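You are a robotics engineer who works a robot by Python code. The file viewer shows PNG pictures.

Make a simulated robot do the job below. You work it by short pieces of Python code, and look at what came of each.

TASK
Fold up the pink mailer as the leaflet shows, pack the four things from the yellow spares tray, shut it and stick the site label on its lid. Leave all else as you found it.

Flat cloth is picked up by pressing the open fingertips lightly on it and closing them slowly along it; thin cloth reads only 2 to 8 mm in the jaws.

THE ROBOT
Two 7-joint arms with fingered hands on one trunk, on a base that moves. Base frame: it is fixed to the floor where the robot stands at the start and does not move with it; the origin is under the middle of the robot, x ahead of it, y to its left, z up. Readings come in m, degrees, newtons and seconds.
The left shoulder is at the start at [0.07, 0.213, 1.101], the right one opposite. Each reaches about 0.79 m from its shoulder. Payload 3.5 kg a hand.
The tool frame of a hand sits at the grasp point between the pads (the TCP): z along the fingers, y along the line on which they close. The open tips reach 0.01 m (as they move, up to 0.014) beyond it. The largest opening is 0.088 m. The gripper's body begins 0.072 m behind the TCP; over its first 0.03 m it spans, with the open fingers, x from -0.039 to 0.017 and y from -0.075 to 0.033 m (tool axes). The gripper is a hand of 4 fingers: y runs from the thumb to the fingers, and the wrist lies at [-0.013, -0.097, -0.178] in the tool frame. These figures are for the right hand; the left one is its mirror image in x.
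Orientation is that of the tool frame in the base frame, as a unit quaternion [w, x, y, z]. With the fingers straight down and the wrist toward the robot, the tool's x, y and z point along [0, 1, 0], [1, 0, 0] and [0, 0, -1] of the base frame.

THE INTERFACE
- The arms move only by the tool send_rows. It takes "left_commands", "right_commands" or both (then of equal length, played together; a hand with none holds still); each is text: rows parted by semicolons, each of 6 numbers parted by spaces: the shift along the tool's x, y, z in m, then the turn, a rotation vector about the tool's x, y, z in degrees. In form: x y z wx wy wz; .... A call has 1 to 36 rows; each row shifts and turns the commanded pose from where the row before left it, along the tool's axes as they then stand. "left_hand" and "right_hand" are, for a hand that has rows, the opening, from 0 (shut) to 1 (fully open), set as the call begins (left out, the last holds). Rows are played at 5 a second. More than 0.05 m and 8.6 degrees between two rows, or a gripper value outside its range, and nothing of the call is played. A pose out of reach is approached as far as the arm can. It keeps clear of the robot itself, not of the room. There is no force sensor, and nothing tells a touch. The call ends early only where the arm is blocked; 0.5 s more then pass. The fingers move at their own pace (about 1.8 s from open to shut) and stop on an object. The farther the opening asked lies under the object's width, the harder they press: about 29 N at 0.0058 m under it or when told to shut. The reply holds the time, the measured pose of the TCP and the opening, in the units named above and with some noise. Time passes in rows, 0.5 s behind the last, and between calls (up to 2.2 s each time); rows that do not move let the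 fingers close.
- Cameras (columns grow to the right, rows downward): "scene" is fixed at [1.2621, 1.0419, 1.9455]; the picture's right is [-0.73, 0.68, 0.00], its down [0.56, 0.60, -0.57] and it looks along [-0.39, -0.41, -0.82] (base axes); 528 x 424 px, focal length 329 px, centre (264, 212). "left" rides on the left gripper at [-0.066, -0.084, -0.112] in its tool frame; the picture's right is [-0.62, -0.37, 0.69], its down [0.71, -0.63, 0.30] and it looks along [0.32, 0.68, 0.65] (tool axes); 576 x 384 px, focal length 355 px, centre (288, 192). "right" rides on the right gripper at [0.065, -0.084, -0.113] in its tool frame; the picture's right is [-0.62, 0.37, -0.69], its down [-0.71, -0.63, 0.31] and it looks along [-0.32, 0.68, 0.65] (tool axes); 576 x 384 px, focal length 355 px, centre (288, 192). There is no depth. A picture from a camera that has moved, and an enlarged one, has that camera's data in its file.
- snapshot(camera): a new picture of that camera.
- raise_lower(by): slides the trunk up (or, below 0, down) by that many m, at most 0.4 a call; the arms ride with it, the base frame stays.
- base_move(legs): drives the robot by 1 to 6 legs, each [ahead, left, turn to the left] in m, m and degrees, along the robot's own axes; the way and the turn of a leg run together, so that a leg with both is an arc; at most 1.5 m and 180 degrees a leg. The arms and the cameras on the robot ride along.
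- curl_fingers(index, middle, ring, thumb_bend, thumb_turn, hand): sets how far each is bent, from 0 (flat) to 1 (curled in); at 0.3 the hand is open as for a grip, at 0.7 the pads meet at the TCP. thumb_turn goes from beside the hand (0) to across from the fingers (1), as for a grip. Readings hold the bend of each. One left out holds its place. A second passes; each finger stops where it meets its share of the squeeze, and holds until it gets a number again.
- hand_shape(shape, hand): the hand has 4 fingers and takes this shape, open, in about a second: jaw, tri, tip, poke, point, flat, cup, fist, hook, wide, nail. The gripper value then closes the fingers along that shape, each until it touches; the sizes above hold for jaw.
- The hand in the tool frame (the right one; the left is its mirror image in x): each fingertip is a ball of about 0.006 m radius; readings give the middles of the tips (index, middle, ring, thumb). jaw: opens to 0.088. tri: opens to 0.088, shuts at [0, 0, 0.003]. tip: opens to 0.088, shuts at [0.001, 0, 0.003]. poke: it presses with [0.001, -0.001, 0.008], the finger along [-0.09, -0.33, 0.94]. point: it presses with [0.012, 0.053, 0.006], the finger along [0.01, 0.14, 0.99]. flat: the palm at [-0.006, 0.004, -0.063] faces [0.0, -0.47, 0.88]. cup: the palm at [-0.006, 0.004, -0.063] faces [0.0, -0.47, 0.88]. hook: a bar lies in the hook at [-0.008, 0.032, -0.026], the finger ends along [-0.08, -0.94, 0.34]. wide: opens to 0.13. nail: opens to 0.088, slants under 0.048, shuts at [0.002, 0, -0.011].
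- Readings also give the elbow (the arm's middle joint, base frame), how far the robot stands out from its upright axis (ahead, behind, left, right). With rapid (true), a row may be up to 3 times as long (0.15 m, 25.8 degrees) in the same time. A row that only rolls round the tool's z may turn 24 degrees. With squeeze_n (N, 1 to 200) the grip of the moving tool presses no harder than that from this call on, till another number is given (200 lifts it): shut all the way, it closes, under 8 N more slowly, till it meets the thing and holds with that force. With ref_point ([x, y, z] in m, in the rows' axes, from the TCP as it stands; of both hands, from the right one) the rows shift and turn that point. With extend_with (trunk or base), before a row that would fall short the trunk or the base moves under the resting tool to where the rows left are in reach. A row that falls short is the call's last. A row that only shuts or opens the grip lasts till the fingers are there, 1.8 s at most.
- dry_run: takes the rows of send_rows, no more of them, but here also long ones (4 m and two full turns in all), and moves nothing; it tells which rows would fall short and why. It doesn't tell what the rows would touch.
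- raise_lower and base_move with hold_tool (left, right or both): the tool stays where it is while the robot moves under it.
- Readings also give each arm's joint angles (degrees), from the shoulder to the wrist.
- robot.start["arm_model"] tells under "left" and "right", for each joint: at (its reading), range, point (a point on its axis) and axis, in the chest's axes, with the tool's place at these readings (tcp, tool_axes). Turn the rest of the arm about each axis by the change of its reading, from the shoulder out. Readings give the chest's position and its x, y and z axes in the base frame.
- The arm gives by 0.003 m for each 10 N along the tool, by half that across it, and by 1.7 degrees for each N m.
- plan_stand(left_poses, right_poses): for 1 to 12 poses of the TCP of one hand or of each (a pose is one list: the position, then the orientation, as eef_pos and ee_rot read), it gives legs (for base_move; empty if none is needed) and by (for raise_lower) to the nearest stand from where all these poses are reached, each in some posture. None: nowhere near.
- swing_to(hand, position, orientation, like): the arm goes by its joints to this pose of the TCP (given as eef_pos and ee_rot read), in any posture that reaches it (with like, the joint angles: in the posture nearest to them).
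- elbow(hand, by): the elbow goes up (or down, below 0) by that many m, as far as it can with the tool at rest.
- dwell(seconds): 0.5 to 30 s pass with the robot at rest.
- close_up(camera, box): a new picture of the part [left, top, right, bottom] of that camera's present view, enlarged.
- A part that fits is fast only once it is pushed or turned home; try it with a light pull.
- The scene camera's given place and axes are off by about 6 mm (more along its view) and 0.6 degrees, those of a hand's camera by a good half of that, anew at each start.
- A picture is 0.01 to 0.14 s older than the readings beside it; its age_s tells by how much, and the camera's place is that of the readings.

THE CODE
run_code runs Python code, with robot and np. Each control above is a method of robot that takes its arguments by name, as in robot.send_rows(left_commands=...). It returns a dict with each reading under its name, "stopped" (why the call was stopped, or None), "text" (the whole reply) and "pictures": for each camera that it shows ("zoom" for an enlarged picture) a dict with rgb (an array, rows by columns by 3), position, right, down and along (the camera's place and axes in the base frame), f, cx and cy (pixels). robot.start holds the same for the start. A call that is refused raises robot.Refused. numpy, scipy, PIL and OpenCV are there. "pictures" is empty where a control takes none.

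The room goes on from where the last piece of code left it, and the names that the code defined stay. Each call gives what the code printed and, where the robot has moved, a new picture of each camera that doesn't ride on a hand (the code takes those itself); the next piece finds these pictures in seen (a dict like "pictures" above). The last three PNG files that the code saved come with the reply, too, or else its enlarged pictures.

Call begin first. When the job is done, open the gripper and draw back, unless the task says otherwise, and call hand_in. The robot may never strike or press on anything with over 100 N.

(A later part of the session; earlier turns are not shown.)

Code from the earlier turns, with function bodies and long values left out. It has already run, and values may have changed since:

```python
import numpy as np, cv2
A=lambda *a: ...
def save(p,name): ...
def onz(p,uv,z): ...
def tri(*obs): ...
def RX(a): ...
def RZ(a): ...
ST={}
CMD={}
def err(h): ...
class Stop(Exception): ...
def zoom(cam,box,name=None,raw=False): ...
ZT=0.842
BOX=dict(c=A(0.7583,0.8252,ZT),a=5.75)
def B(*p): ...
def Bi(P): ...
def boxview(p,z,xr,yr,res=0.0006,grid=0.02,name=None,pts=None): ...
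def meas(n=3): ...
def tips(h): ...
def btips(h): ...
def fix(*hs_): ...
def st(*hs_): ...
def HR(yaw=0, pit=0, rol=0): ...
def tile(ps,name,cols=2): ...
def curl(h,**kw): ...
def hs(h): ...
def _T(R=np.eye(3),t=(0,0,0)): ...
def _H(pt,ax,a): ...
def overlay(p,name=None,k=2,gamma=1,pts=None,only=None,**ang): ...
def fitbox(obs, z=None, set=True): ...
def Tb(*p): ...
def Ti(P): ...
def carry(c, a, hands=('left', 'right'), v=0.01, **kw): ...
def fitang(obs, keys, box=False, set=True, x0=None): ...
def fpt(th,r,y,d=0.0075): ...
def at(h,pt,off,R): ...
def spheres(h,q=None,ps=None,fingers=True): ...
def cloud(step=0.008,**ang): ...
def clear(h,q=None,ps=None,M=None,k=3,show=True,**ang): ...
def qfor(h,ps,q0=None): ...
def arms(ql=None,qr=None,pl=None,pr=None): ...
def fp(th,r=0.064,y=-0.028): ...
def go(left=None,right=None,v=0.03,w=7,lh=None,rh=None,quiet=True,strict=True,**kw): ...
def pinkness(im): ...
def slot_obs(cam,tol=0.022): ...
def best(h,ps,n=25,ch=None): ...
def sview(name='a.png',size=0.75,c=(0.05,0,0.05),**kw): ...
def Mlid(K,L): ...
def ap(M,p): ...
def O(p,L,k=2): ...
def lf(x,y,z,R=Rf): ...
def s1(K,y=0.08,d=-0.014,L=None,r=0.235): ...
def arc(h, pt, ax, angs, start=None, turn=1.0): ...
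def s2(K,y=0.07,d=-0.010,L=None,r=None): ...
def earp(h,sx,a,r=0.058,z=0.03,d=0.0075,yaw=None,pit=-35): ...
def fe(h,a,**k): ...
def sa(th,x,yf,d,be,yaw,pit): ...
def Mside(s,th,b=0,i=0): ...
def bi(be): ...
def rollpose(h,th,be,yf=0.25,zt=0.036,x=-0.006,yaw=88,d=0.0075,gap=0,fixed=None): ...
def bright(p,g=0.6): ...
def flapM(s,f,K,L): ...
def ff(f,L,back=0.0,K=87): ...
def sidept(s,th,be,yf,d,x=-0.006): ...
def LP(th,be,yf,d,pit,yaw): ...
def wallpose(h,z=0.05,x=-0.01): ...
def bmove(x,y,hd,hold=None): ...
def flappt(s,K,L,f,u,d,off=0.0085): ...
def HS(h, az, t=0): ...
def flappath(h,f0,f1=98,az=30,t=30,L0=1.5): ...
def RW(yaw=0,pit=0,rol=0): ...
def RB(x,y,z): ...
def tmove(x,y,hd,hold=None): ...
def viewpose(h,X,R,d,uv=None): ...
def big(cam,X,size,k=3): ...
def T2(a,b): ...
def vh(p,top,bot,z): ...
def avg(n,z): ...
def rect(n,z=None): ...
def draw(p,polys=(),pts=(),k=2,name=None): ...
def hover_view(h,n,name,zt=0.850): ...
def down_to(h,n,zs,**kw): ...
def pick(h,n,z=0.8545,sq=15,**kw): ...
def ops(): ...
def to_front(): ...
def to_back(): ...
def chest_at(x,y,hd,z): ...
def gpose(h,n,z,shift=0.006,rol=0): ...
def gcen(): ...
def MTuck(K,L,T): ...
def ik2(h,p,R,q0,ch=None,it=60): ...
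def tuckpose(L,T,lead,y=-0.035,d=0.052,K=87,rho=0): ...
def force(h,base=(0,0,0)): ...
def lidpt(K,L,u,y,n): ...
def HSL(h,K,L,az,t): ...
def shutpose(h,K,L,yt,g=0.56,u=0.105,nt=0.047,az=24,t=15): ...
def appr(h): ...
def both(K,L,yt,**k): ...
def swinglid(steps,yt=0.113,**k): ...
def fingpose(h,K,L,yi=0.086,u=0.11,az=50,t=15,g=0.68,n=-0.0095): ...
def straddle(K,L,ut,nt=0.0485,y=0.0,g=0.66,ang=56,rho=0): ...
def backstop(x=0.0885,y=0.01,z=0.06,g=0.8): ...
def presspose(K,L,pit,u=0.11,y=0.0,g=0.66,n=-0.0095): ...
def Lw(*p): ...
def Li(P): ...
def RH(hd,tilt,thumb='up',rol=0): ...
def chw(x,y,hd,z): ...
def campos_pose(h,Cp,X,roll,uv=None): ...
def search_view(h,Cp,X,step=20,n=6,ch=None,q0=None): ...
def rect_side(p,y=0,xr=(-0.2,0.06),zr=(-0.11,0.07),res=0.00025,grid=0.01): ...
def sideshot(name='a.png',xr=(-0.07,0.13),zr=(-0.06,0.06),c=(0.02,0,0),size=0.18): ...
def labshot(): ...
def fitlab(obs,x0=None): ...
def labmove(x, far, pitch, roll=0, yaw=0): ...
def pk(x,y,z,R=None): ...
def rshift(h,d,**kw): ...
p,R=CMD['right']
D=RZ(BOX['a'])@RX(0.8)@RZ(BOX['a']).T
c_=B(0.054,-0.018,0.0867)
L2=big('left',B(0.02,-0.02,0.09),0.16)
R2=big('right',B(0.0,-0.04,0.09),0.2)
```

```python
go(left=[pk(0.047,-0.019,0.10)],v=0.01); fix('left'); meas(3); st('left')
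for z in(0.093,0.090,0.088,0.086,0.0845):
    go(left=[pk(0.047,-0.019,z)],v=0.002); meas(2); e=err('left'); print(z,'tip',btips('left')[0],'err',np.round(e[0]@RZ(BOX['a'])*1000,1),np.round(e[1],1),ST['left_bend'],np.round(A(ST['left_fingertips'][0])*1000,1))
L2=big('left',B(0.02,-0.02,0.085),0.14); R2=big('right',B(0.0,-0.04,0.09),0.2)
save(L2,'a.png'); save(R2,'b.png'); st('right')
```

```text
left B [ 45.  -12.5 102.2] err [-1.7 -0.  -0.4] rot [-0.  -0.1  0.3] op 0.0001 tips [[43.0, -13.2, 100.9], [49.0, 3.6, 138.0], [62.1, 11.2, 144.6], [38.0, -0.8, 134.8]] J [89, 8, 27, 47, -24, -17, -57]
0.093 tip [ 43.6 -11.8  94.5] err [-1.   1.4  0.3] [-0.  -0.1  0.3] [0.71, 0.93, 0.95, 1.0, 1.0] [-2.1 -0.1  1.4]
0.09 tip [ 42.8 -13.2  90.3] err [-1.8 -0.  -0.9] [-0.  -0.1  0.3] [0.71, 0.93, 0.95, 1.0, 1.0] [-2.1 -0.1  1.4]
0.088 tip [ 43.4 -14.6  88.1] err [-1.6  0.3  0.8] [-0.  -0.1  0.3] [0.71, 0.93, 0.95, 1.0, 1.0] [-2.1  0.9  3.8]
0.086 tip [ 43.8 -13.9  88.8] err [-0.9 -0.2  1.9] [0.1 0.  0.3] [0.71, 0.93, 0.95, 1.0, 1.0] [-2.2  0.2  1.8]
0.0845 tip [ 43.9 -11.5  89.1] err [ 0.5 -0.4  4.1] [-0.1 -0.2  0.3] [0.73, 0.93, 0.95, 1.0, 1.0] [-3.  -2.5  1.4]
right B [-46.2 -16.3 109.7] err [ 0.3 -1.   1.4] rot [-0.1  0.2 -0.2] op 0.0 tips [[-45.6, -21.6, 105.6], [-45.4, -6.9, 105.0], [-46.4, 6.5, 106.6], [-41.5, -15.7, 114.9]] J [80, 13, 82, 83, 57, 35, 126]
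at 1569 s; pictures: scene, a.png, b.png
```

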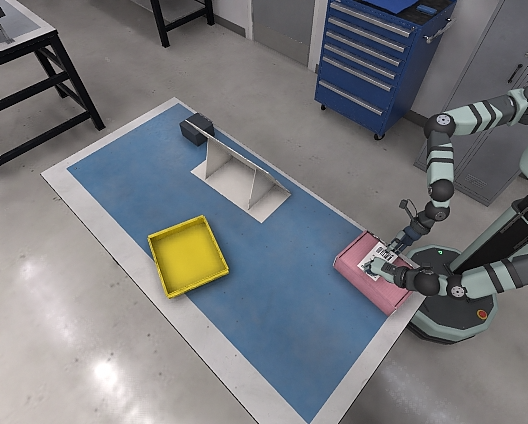

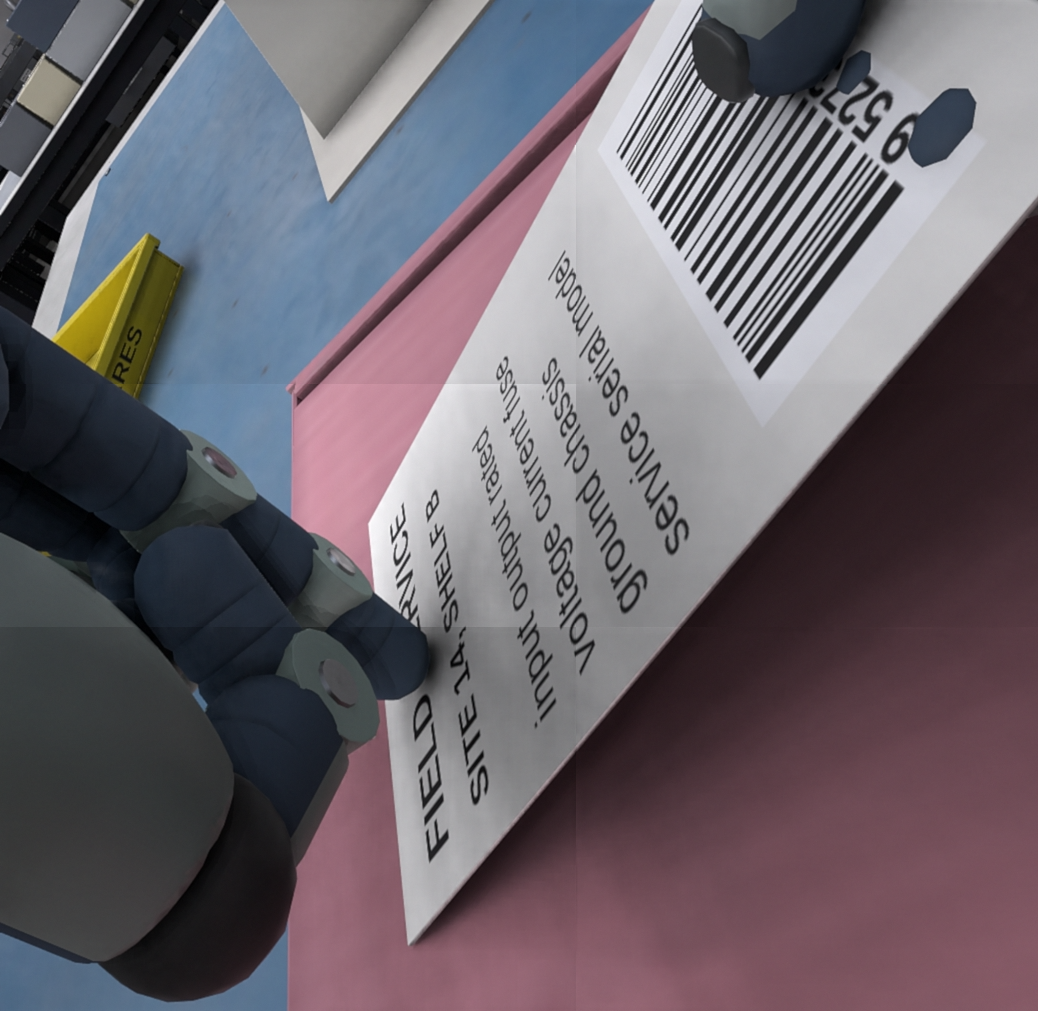

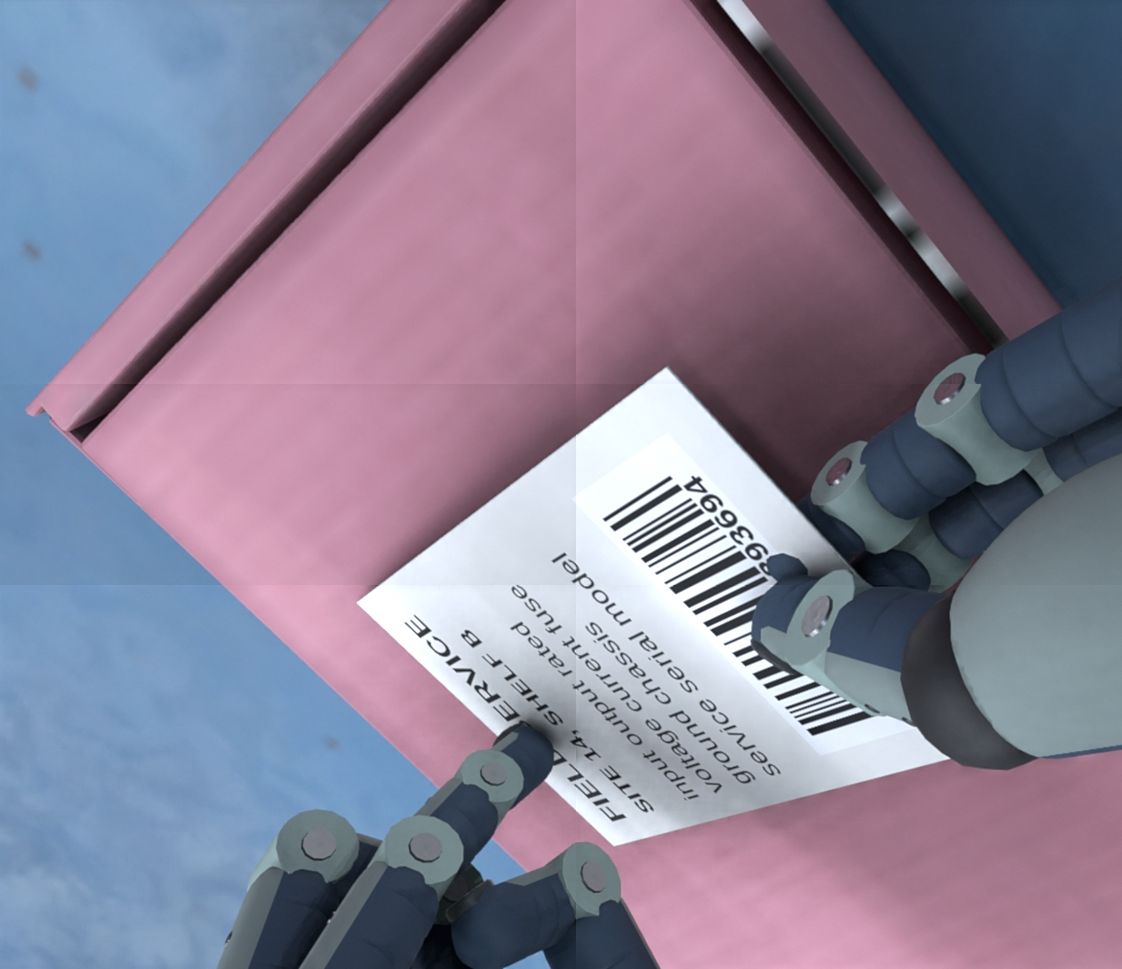

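```python
for k,(a,b) in {'far-left':((409,944),(619,845)),'far-right':((369,525),(357,603)),'lid back-right':((296,403),(83,443))}.items():
    X,e=tri((L2,a),(R2,b)); print(k,np.round(Bi(X)*1000,1),e)
go(left=[pk(0.047,-0.019,0.0858)],v=0.002)
curl('right',thumb_bend=0.55); hs('right'); meas(2); st()
L2=big('left',B(0.0,-0.02,0.085),0.16); R2=big('right',B(0.0,-0.04,0.09),0.2)
save(L2,'a.png'); save(R2,'b.png')
```

```text
far-left [54.3 21.8 77.1] [0.0014, 0.0014]
far-right [ 57.  -55.5  76.8] [0.0008, 0.0008]
lid back-right [  78.2 -114.6   77. ] [0.0009, 0.0009]
right fingers 0.0115 [0.7, 0.71, 0.71, 0.6, 1.0] [[4.7, 4.0, 2.4], [-8.3, 2.8, 3.3], [-23.0, 2.7, -0.2], [-1.7, -21.7, 2.2]]
left B [ 44.8 -11.7  92.1] err [-1.9  0.8  3.6] rot [ 0.2 -0.   0.4] op 0.0001 tips [[39.1, -3.6, 90.9], [48.8, 4.3, 127.9], [61.9, 11.9, 134.5], [37.3, 0.2, 124.9]] J [86, 8, 28, 43, -24, -18, -57]
right B [-45.  -16.4 110.7] err [ 1.5 -1.   2.4] rot [-0.1  0.2 -0.2] op 0.0136 tips [[-44.4, -21.7, 106.6], [-42.8, -8.7, 105.9], [-45.6, 6.1, 105.5], [-34.4, -12.0, 130.6]] J [80, 13, 82, 83, 57, 34, 126]
at 1572 s; pictures: scene, a.png, b.png
```

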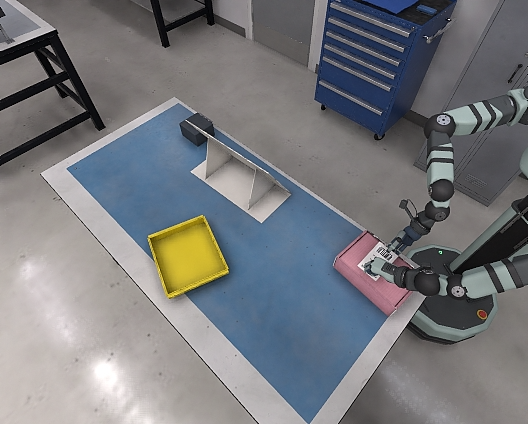

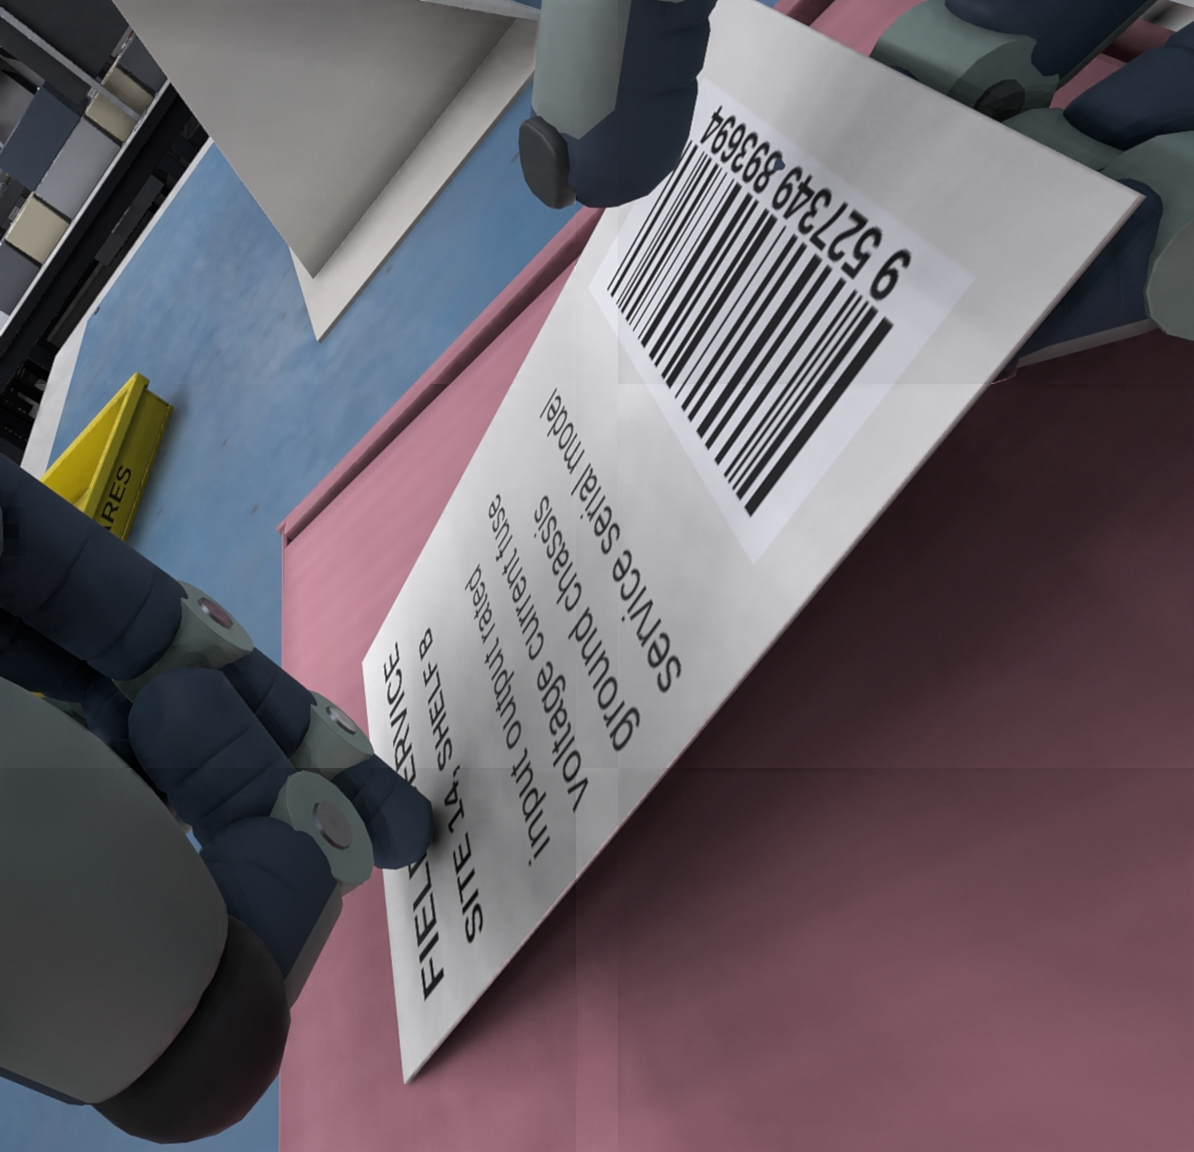

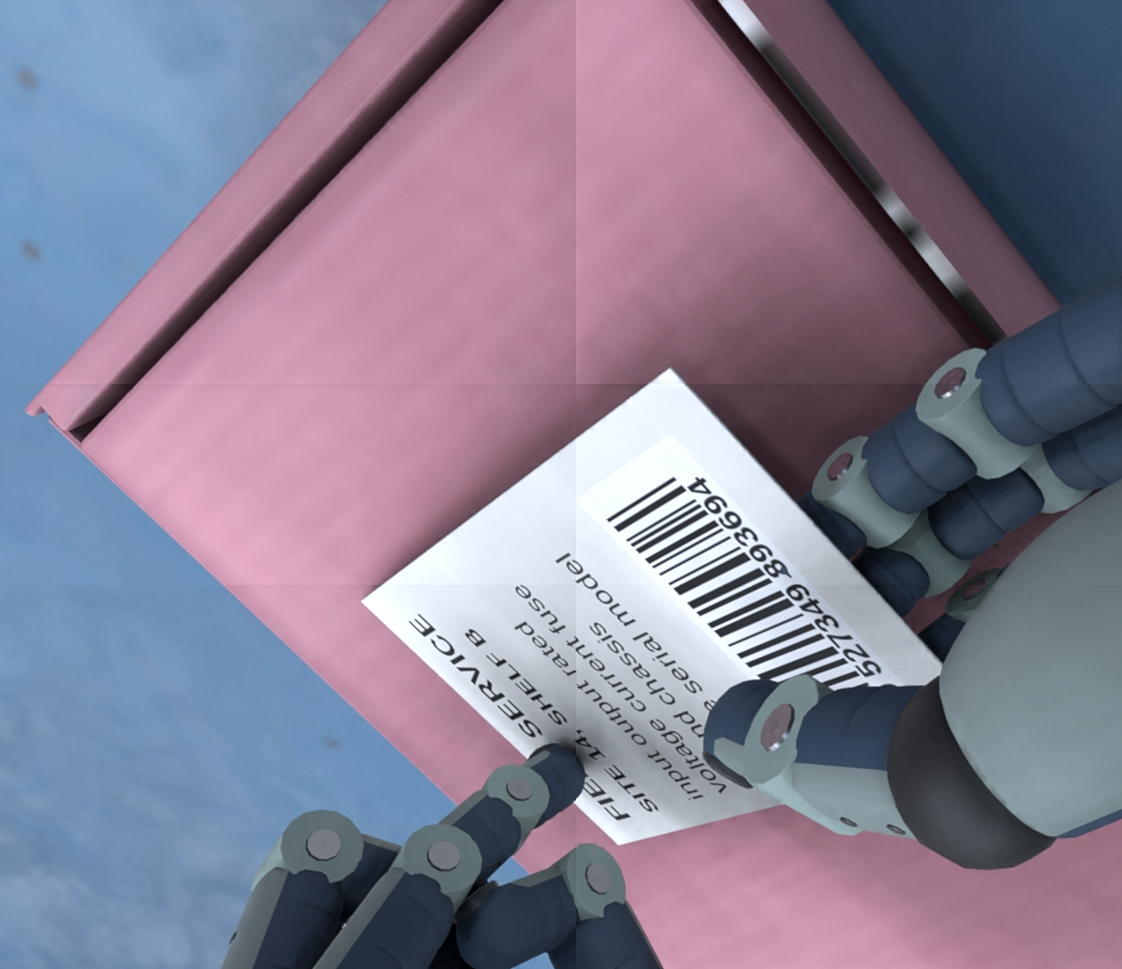

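```python
rshift('right',(-0.024,0,0.0),v=0.003); meas(1); st()
L2=big('left',B(0.0,-0.02,0.08),0.18); R2=big('right',B(0.0,-0.04,0.08),0.2)
save(L2,'a.png'); save(R2,'b.png')
```

```text
left B [ 45.8 -12.2  88.5] err [-0.8  0.3  0.1] rot [ 0.3 -0.   0.3] op 0.0001 tips [[43.8, -13.5, 86.4], [49.9, 3.6, 124.4], [63.0, 11.2, 131.0], [38.6, -1.2, 122.1]] J [86, 8, 28, 43, -25, -18, -57]
right B [-68.8 -17.  111.5] err [ 1.8 -1.6  3.2] rot [-0.1  0.2 -0.2] op 0.013 tips [[-68.1, -22.3, 107.5], [-66.5, -9.3, 106.7], [-69.4, 5.5, 106.3], [-58.1, -12.6, 131.4]] J [80, 16, 82, 90, 60, 37, 130]
at 1574 s; pictures: scene, a.png, b.png
```

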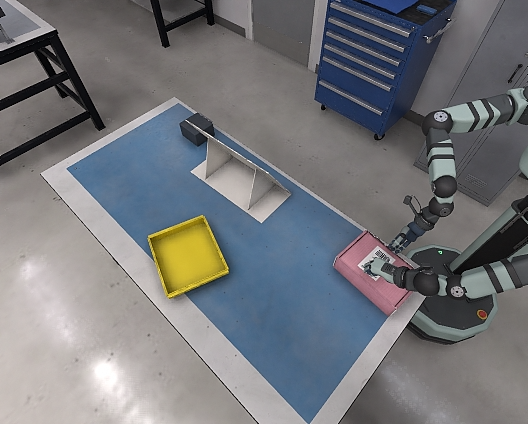

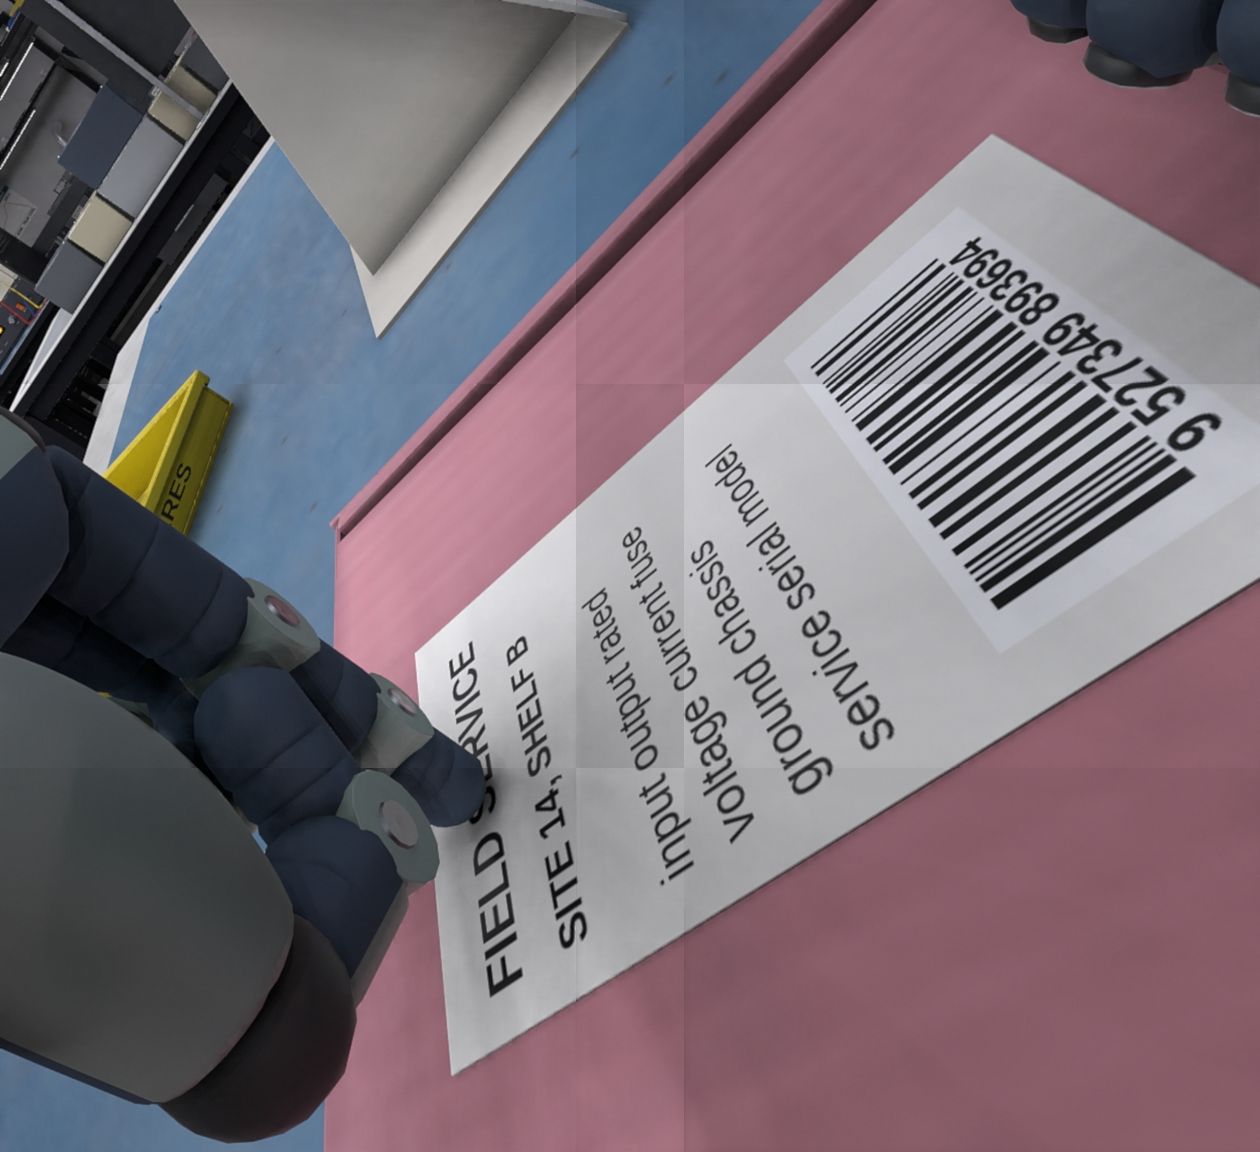

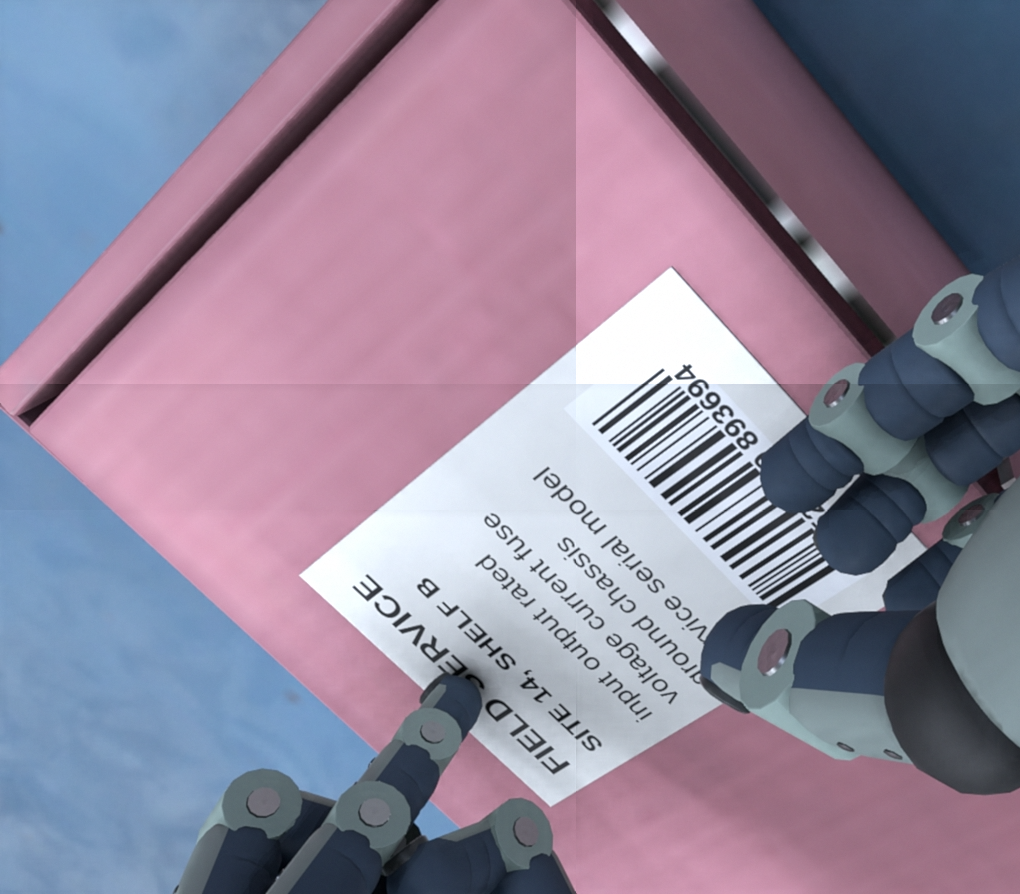

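```python
for k,(a,b) in {'far-left':((452,1076),(551,806)),'far-right':((415,654),(299,576)),'near-right':((991,134),(672,267)),'lid back-right':((341,540),(33,425))}.items():
    X,e=tri((L2,a),(R2,b)); print(k,np.round(Bi(X)*1000,1),e)
tile([boxview(p,0.077,(-0.1,0.1),(-0.14,0.14),res=0.0004) for p in(L2,R2)],'a.png')
```

```text
far-left [55.3 21.6 77.2] [0.0011, 0.0011]
far-right [ 57.3 -55.4  77.3] [0.0009, 0.0009]
near-right [-58.7 -58.5  75.7] [0.0012, 0.0012]
lid back-right [  80.8 -115.1   76.4] [0.001, 0.001]
at 1574 s; pictures: a.png
```

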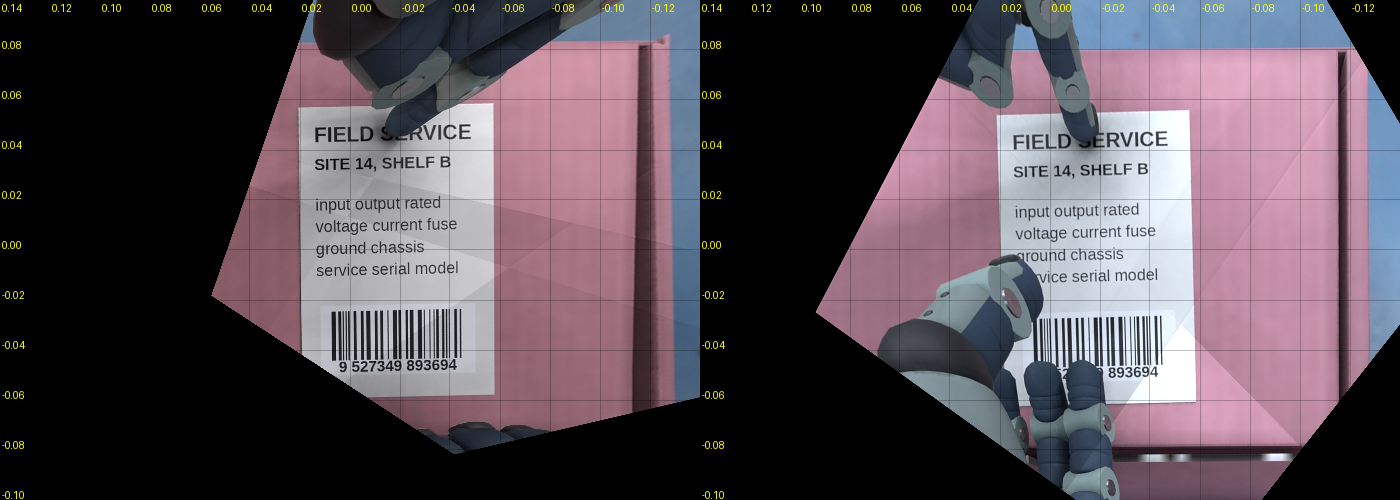

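```python
rshift('right',(-0.02,0,0.015),v=0.01); rshift('right',(-0.02,-0.02,0.02),v=0.01)
RL=HR(-80,-24); PK=A(-0.002,0.0005,0.0025)
def press(x,y,z0=0.0885,zmin=0.076,emax=0.0028,step=0.0015,hold=1):
    go(left=[pk(x,y,0.096),pk(x,y,z0)],v=0.008); z=z0; log=[]
    while z>zmin+1e-6:
        z-=step; go(left=[pk(x,y,z)],v=0.002); meas(1); e=err('left')[0][2]; t=Bi(tips('left')[0]); log.append((round(z*1000,1),round(e*1000,1),round(t[2]*1000,1)))
        if (e>emax and len(log)>1 and log[-2][1]>0.8) or e>emax+0.0012 or np.linalg.norm(t[:2]-A(x,y))>0.009: break
    meas(hold); print((x,y),log,'tip',btips('left')[0],ST['left_bend'][0])
    go(left=[pk(x,y,0.096)],v=0.005)
rshift('left',(0,0,0.01),v=0.004); go(left=[pk(0.04,-0.018,0.098)],v=0.01); fix('left'); meas(2); st('left')
press(0.04,-0.018)
R2=big('right',B(0.0,-0.02,0.08),0.22); save(R2,'a.png')
```

```text
left B [ 42.3 -14.7  99.8] err [ 0.6  1.5 -0.3] rot [0.1 0.1 0.1] op 0.0001 tips [[40.4, -16.2, 97.8], [45.9, 4.9, 133.9], [58.8, 13.1, 139.8], [34.6, -0.1, 131.9]] J [86, 10, 29, 46, -30, -14, -59]
(0.04, -0.018) [(87.0, np.float64(-1.2), np.float64(85.9)), (85.5, np.float64(-1.1), np.float64(84.5)), (84.0, np.float64(0.7), np.float64(84.6)), (82.5, np.float64(1.8), np.float64(84.7)), (81.0, np.float64(1.5), np.float64(82.1)), (79.5, np.float64(3.5), np.float64(83.9))] tip [ 41.6 -16.5  83.9] 0.71
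at 1589 s; pictures: scene, a.png
```

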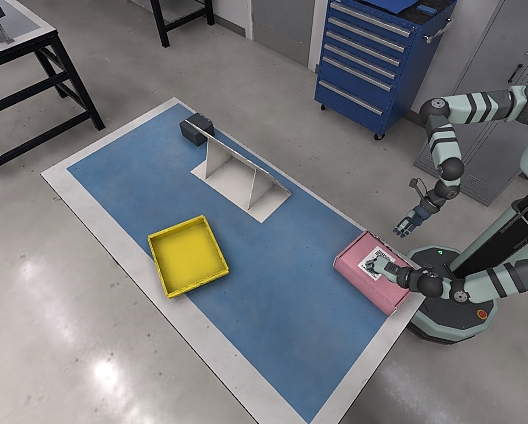

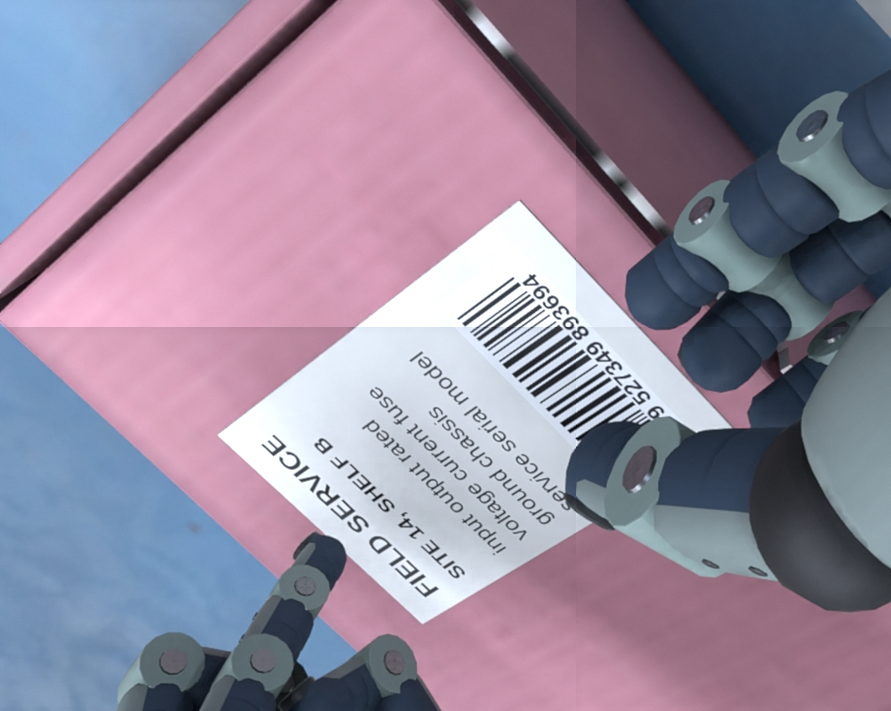

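```python
rshift('right',(0.0,-0.04,0.01),v=0.015)
pl=pk(-0.047,-0.045,0.08); arms(qfor('left',pl),None,pl,None); clear('left',qfor('left',pl),pl)
a=big('right',B(-0.02,-0.04,0.08),0.24)
press(0.0,-0.018,z0=0.087,zmin=0.075)
press(-0.04,-0.018,z0=0.087,zmin=0.075)
b=big('right',B(-0.02,-0.04,0.08),0.24); save(a,'a.png'); save(b,'b.png')
```

```text
arms 94 ('palm', 'thenar')
left [('thenar', 'L', 33), ('thenar', 'F', 34), ('thenar', 'T', 36)]
(0.0, -0.018) [(85.5, np.float64(0.1), np.float64(86.5)), (84.0, np.float64(-0.1), np.float64(84.8)), (82.5, np.float64(0.7), np.float64(84.1)), (81.0, np.float64(2.4), np.float64(84.5)), (79.5, np.float64(1.8), np.float64(80.9)), (78.0, np.float64(3.3), np.float64(80.9))] tip [  0.8 -16.7  80.9] 0.71
(-0.04, -0.018) [(85.5, np.float64(0.3), np.float64(85.4)), (84.0, np.float64(-0.5), np.float64(82.9)), (82.5, np.float64(-0.8), np.float64(81.1)), (81.0, np.float64(-0.3), np.float64(80.9)), (79.5, np.float64(2.1), np.float64(81.5)), (78.0, np.float64(3.1), np.float64(81.0))] tip [-37.5 -19.9  81. ] 0.71
at 1610 s; pictures: scene, a.png, b.png
```

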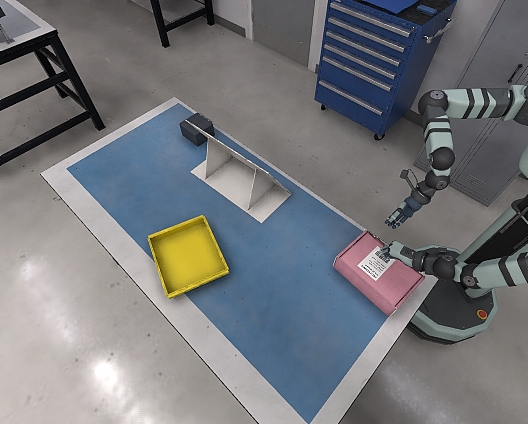

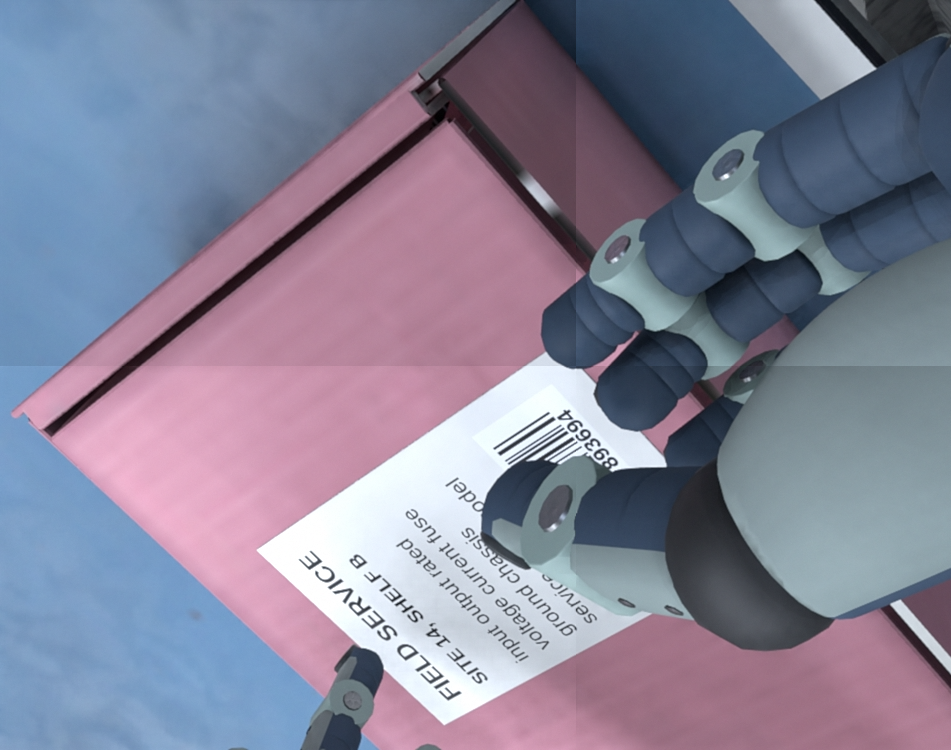

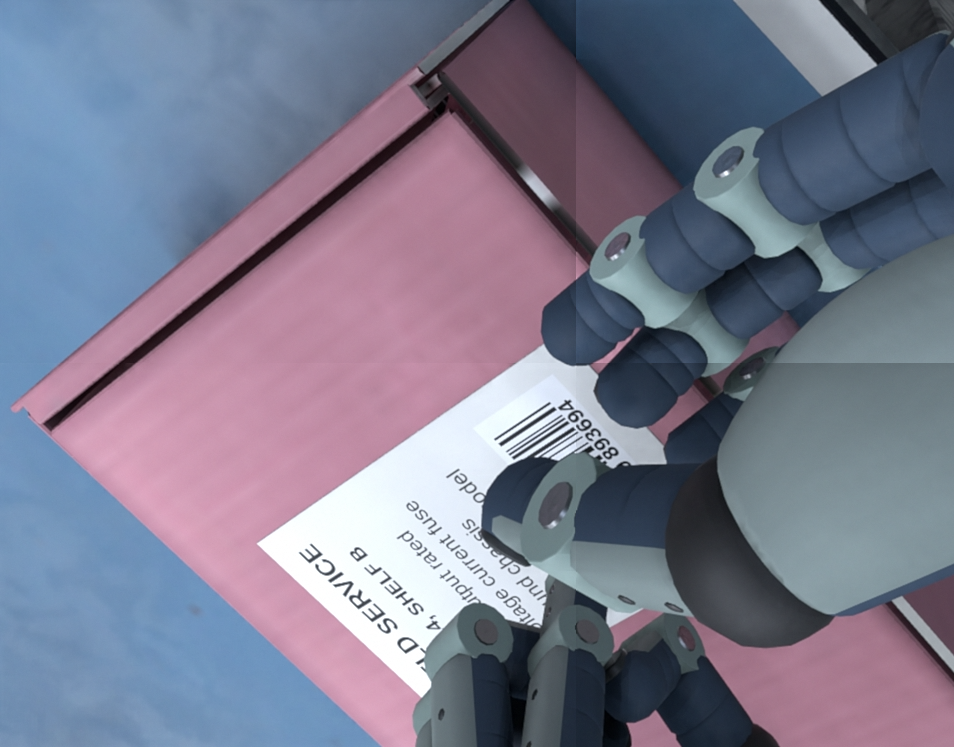

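```python
zs=lambda x:0.0832+0.05*x
log=[]
for j,y in enumerate((0.009,-0.046,-0.0185)):
    xs=[-0.049,-0.030,-0.011,0.008,0.027,0.046]
    for x_ in (xs if j%2==0 else xs[::-1]):
        go(left=[pk(x_,y,zs(x_)+0.009)],v=0.015)
        go(left=[pk(x_,y,zs(x_)+0.002),pk(x_,y,zs(x_)-0.001),pk(x_,y,zs(x_)-0.0038),None,None],v=0.004)
        e=err('left')[0][2]; log.append(round(float(e)*1000,1))
        go(left=[pk(x_,y,zs(x_)+0.009)],v=0.007)
        if e>0.007: raise Stop('force')
    print(y,log[-6:])
go(left=[pk(0.046,0.03,0.13)],v=0.015); meas(2)
L2=big('left',B(0.0,-0.02,0.08),0.2); R2=big('right',B(0.0,-0.04,0.08),0.24)
tile([boxview(p,0.076,(-0.1,0.1),(-0.14,0.14),res=0.0004) for p in(L2,R2)],'a.png')
```

```text
0.009 [3.1, 4.3, 2.9, 2.5, 2.0, 1.2]
-0.046 [1.4, 2.2, 2.5, 1.8, 3.4, 2.9]
-0.0185 [3.7, 3.1, 2.4, 2.3, 2.8, 2.6]
at 1673 s; pictures: scene, a.png
```

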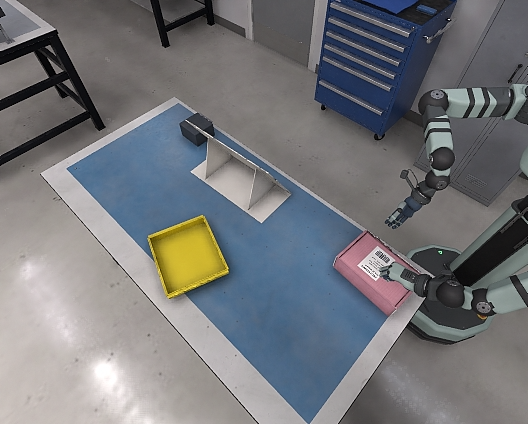

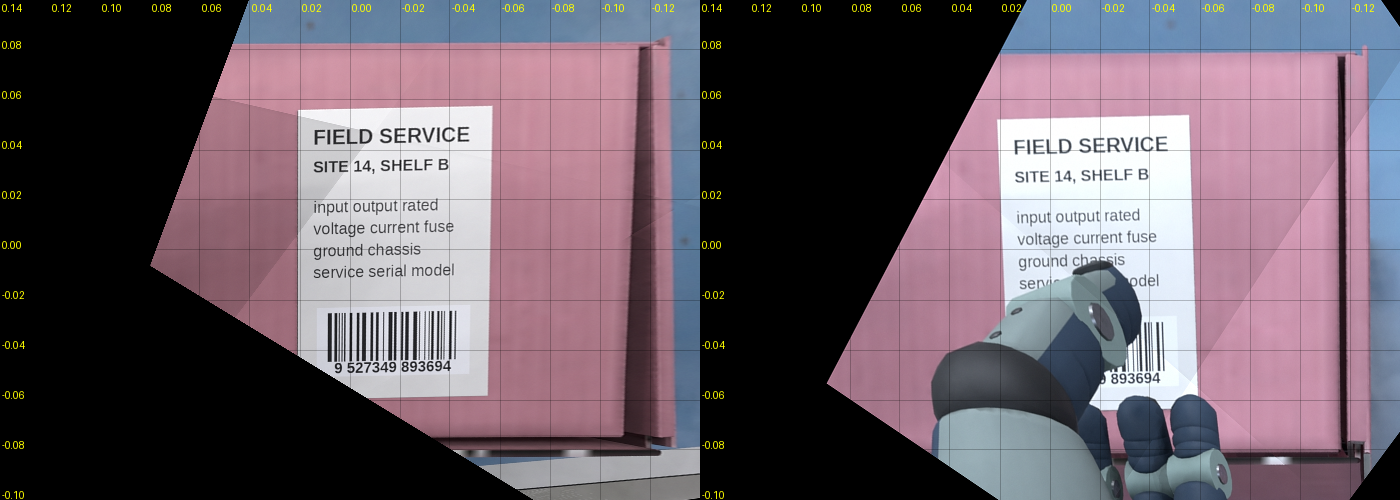

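```python
rshift('right',(0.0,0.035,0.01),v=0.015); meas(1)
def lv(): return zoom('right',[0,120,288,312])
a=lv()
go(left=[pk(0.03,-0.0,0.10),pk(0.03,-0.0,zs(0.03)+0.002)],v=0.012)
go(left=[pk(0.03,-0.0,zs(0.03)-0.0025),None],v=0.002); meas(1); print(err('left')[0]*1000,btips('left')[0]); m1=lv()
go(left=[pk(0.015,-0.0,zs(0.015)-0.0025),None],v=0.002); meas(1); print(err('left')[0]*1000,btips('left')[0]); m2=lv()
go(left=[pk(0.015,-0.0,0.10),pk(0.046,0.03,0.13)],v=0.012); b=lv()
tile([a,m1,m2,b],'a.png')
```

```text
[-0.8424  0.4106  1.7195] [29.9 -0.1 83.8]
[0.6548 1.1227 2.6695] [16.4  0.6 84. ]
at 1682 s; pictures: scene, a.png
```

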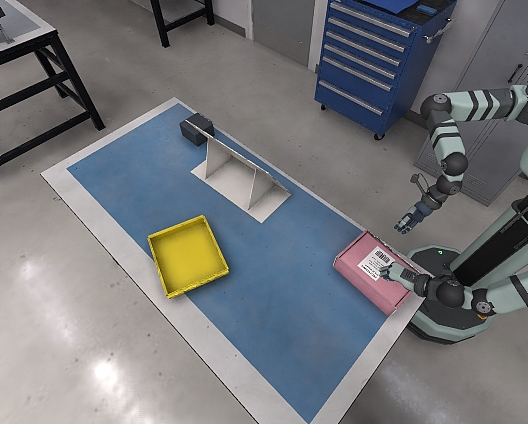

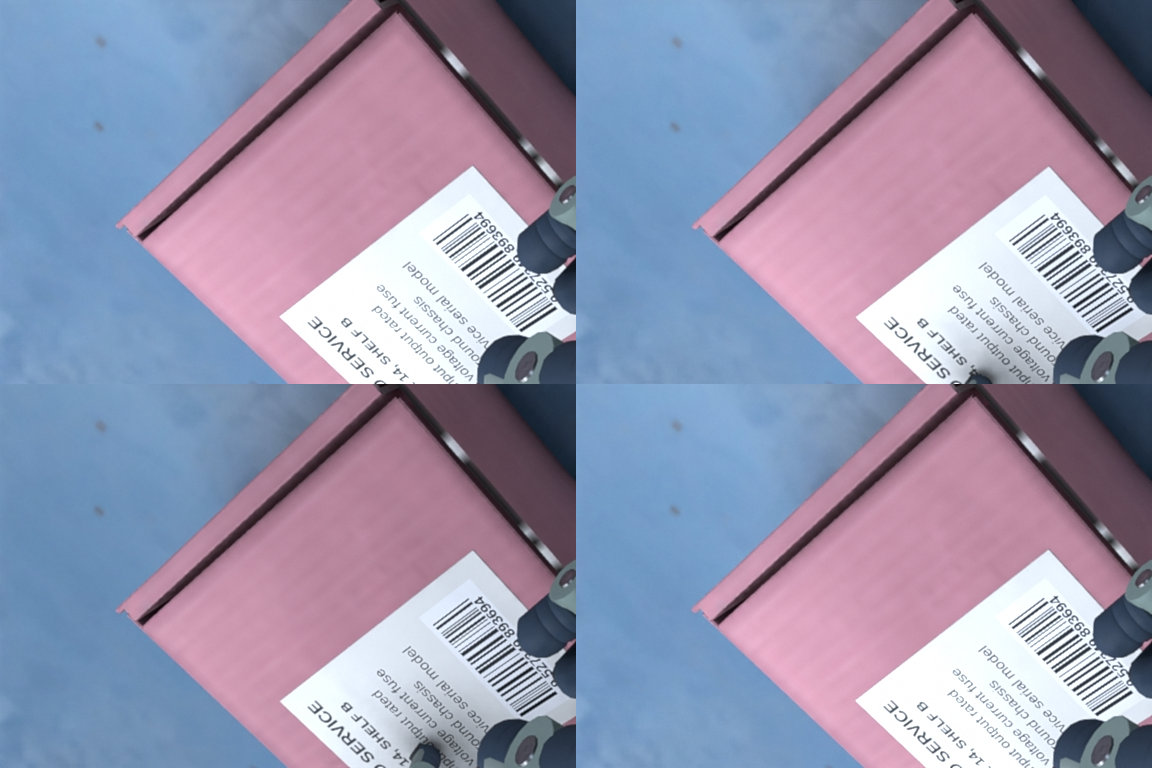

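```python
rshift('right',(0.0,-0.035,0.0),v=0.015)
for j,y in enumerate((-0.0185,-0.034,-0.049,-0.003,0.012)):
    xa,xb=(0.049,-0.053)
    go(left=[pk(xa,y,0.098),pk(xa,y,zs(xa)+0.002)],v=0.015)
    go(left=[pk(xa,y,zs(xa)-0.003),None],v=0.003); e0=err('left')[0]
    go(left=[pk(0,y,zs(0)-0.003)],v=0.006); e1=err('left')[0]
    go(left=[pk(xb,y,zs(xb)-0.003),None],v=0.006); e2=err('left')[0]
    print(y,np.round(A([e0,e1,e2])*1000,1).tolist(),btips('left')[0])
    go(left=[pk(xb,y,0.098)],v=0.008)
    if max(e0[2],e1[2],e2[2])>0.007: raise Stop('force')
pl=viewpose('left',B(0,0,0.07),HR(-70,-10),0.38)
go(left=[pk(-0.02,0.04,0.15),pl],v=0.02); rshift('right',(-0.01,-0.03,0.07),v=0.02); meas(3); st()
L2=big('left',B(0,0,0.07),0.36); R2=big('right',B(0.0,-0.02,0.07),0.34); save(L2,'a.png'); save(R2,'b.png')
```

```text
-0.0185 [[0.5, 0.3, 2.2], [0.9, 1.1, 4.2], [-0.4, 0.5, 3.2]] [-52.6 -18.5  80.6]
-0.034 [[3.1, -1.2, 1.5], [0.3, -0.4, 1.4], [0.8, -1.6, 1.7]] [-51.4 -36.1  79.1]
-0.049 [[2.5, -0.0, 1.1], [-0.8, -0.9, 2.9], [0.1, 2.3, 3.0]] [-55.3 -39.8  80.5]
-0.003 [[0.2, -1.5, 0.7], [-0.6, -1.6, 1.5], [-0.1, 0.2, 3.7]] [-53.4   0.7  80.3]
0.012 [[0.1, -0.7, 1.5], [0.1, -0.7, 2.3], [0.4, -1.1, 3.1]] [-53.3  14.   80.5]
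left B [-10.6 182.9 233. ] err [-2.3 -0.3 -1. ] rot [ 0.1  0.  -0.1] op 0.0001 tips [[-12.0, 182.1, 230.3], [-7.5, 194.6, 270.6], [4.4, 203.4, 277.7], [-17.4, 188.7, 267.0]] J [137, 30, 5, 108, -17, -6, -62]
right B [-118.4 -106.1  233.4] err [ 2.1 -0.7  0.1] rot [-0.1  0.4 -0.1] op 0.0129 tips [[-117.8, -111.3, 229.4], [-116.2, -98.3, 228.6], [-119.0, -83.5, 228.2], [-107.7, -101.6, 253.3]] J [95, 36, 87, 110, 72, 24, 134]
at 1734 s; pictures: scene, a.png, b.png
```

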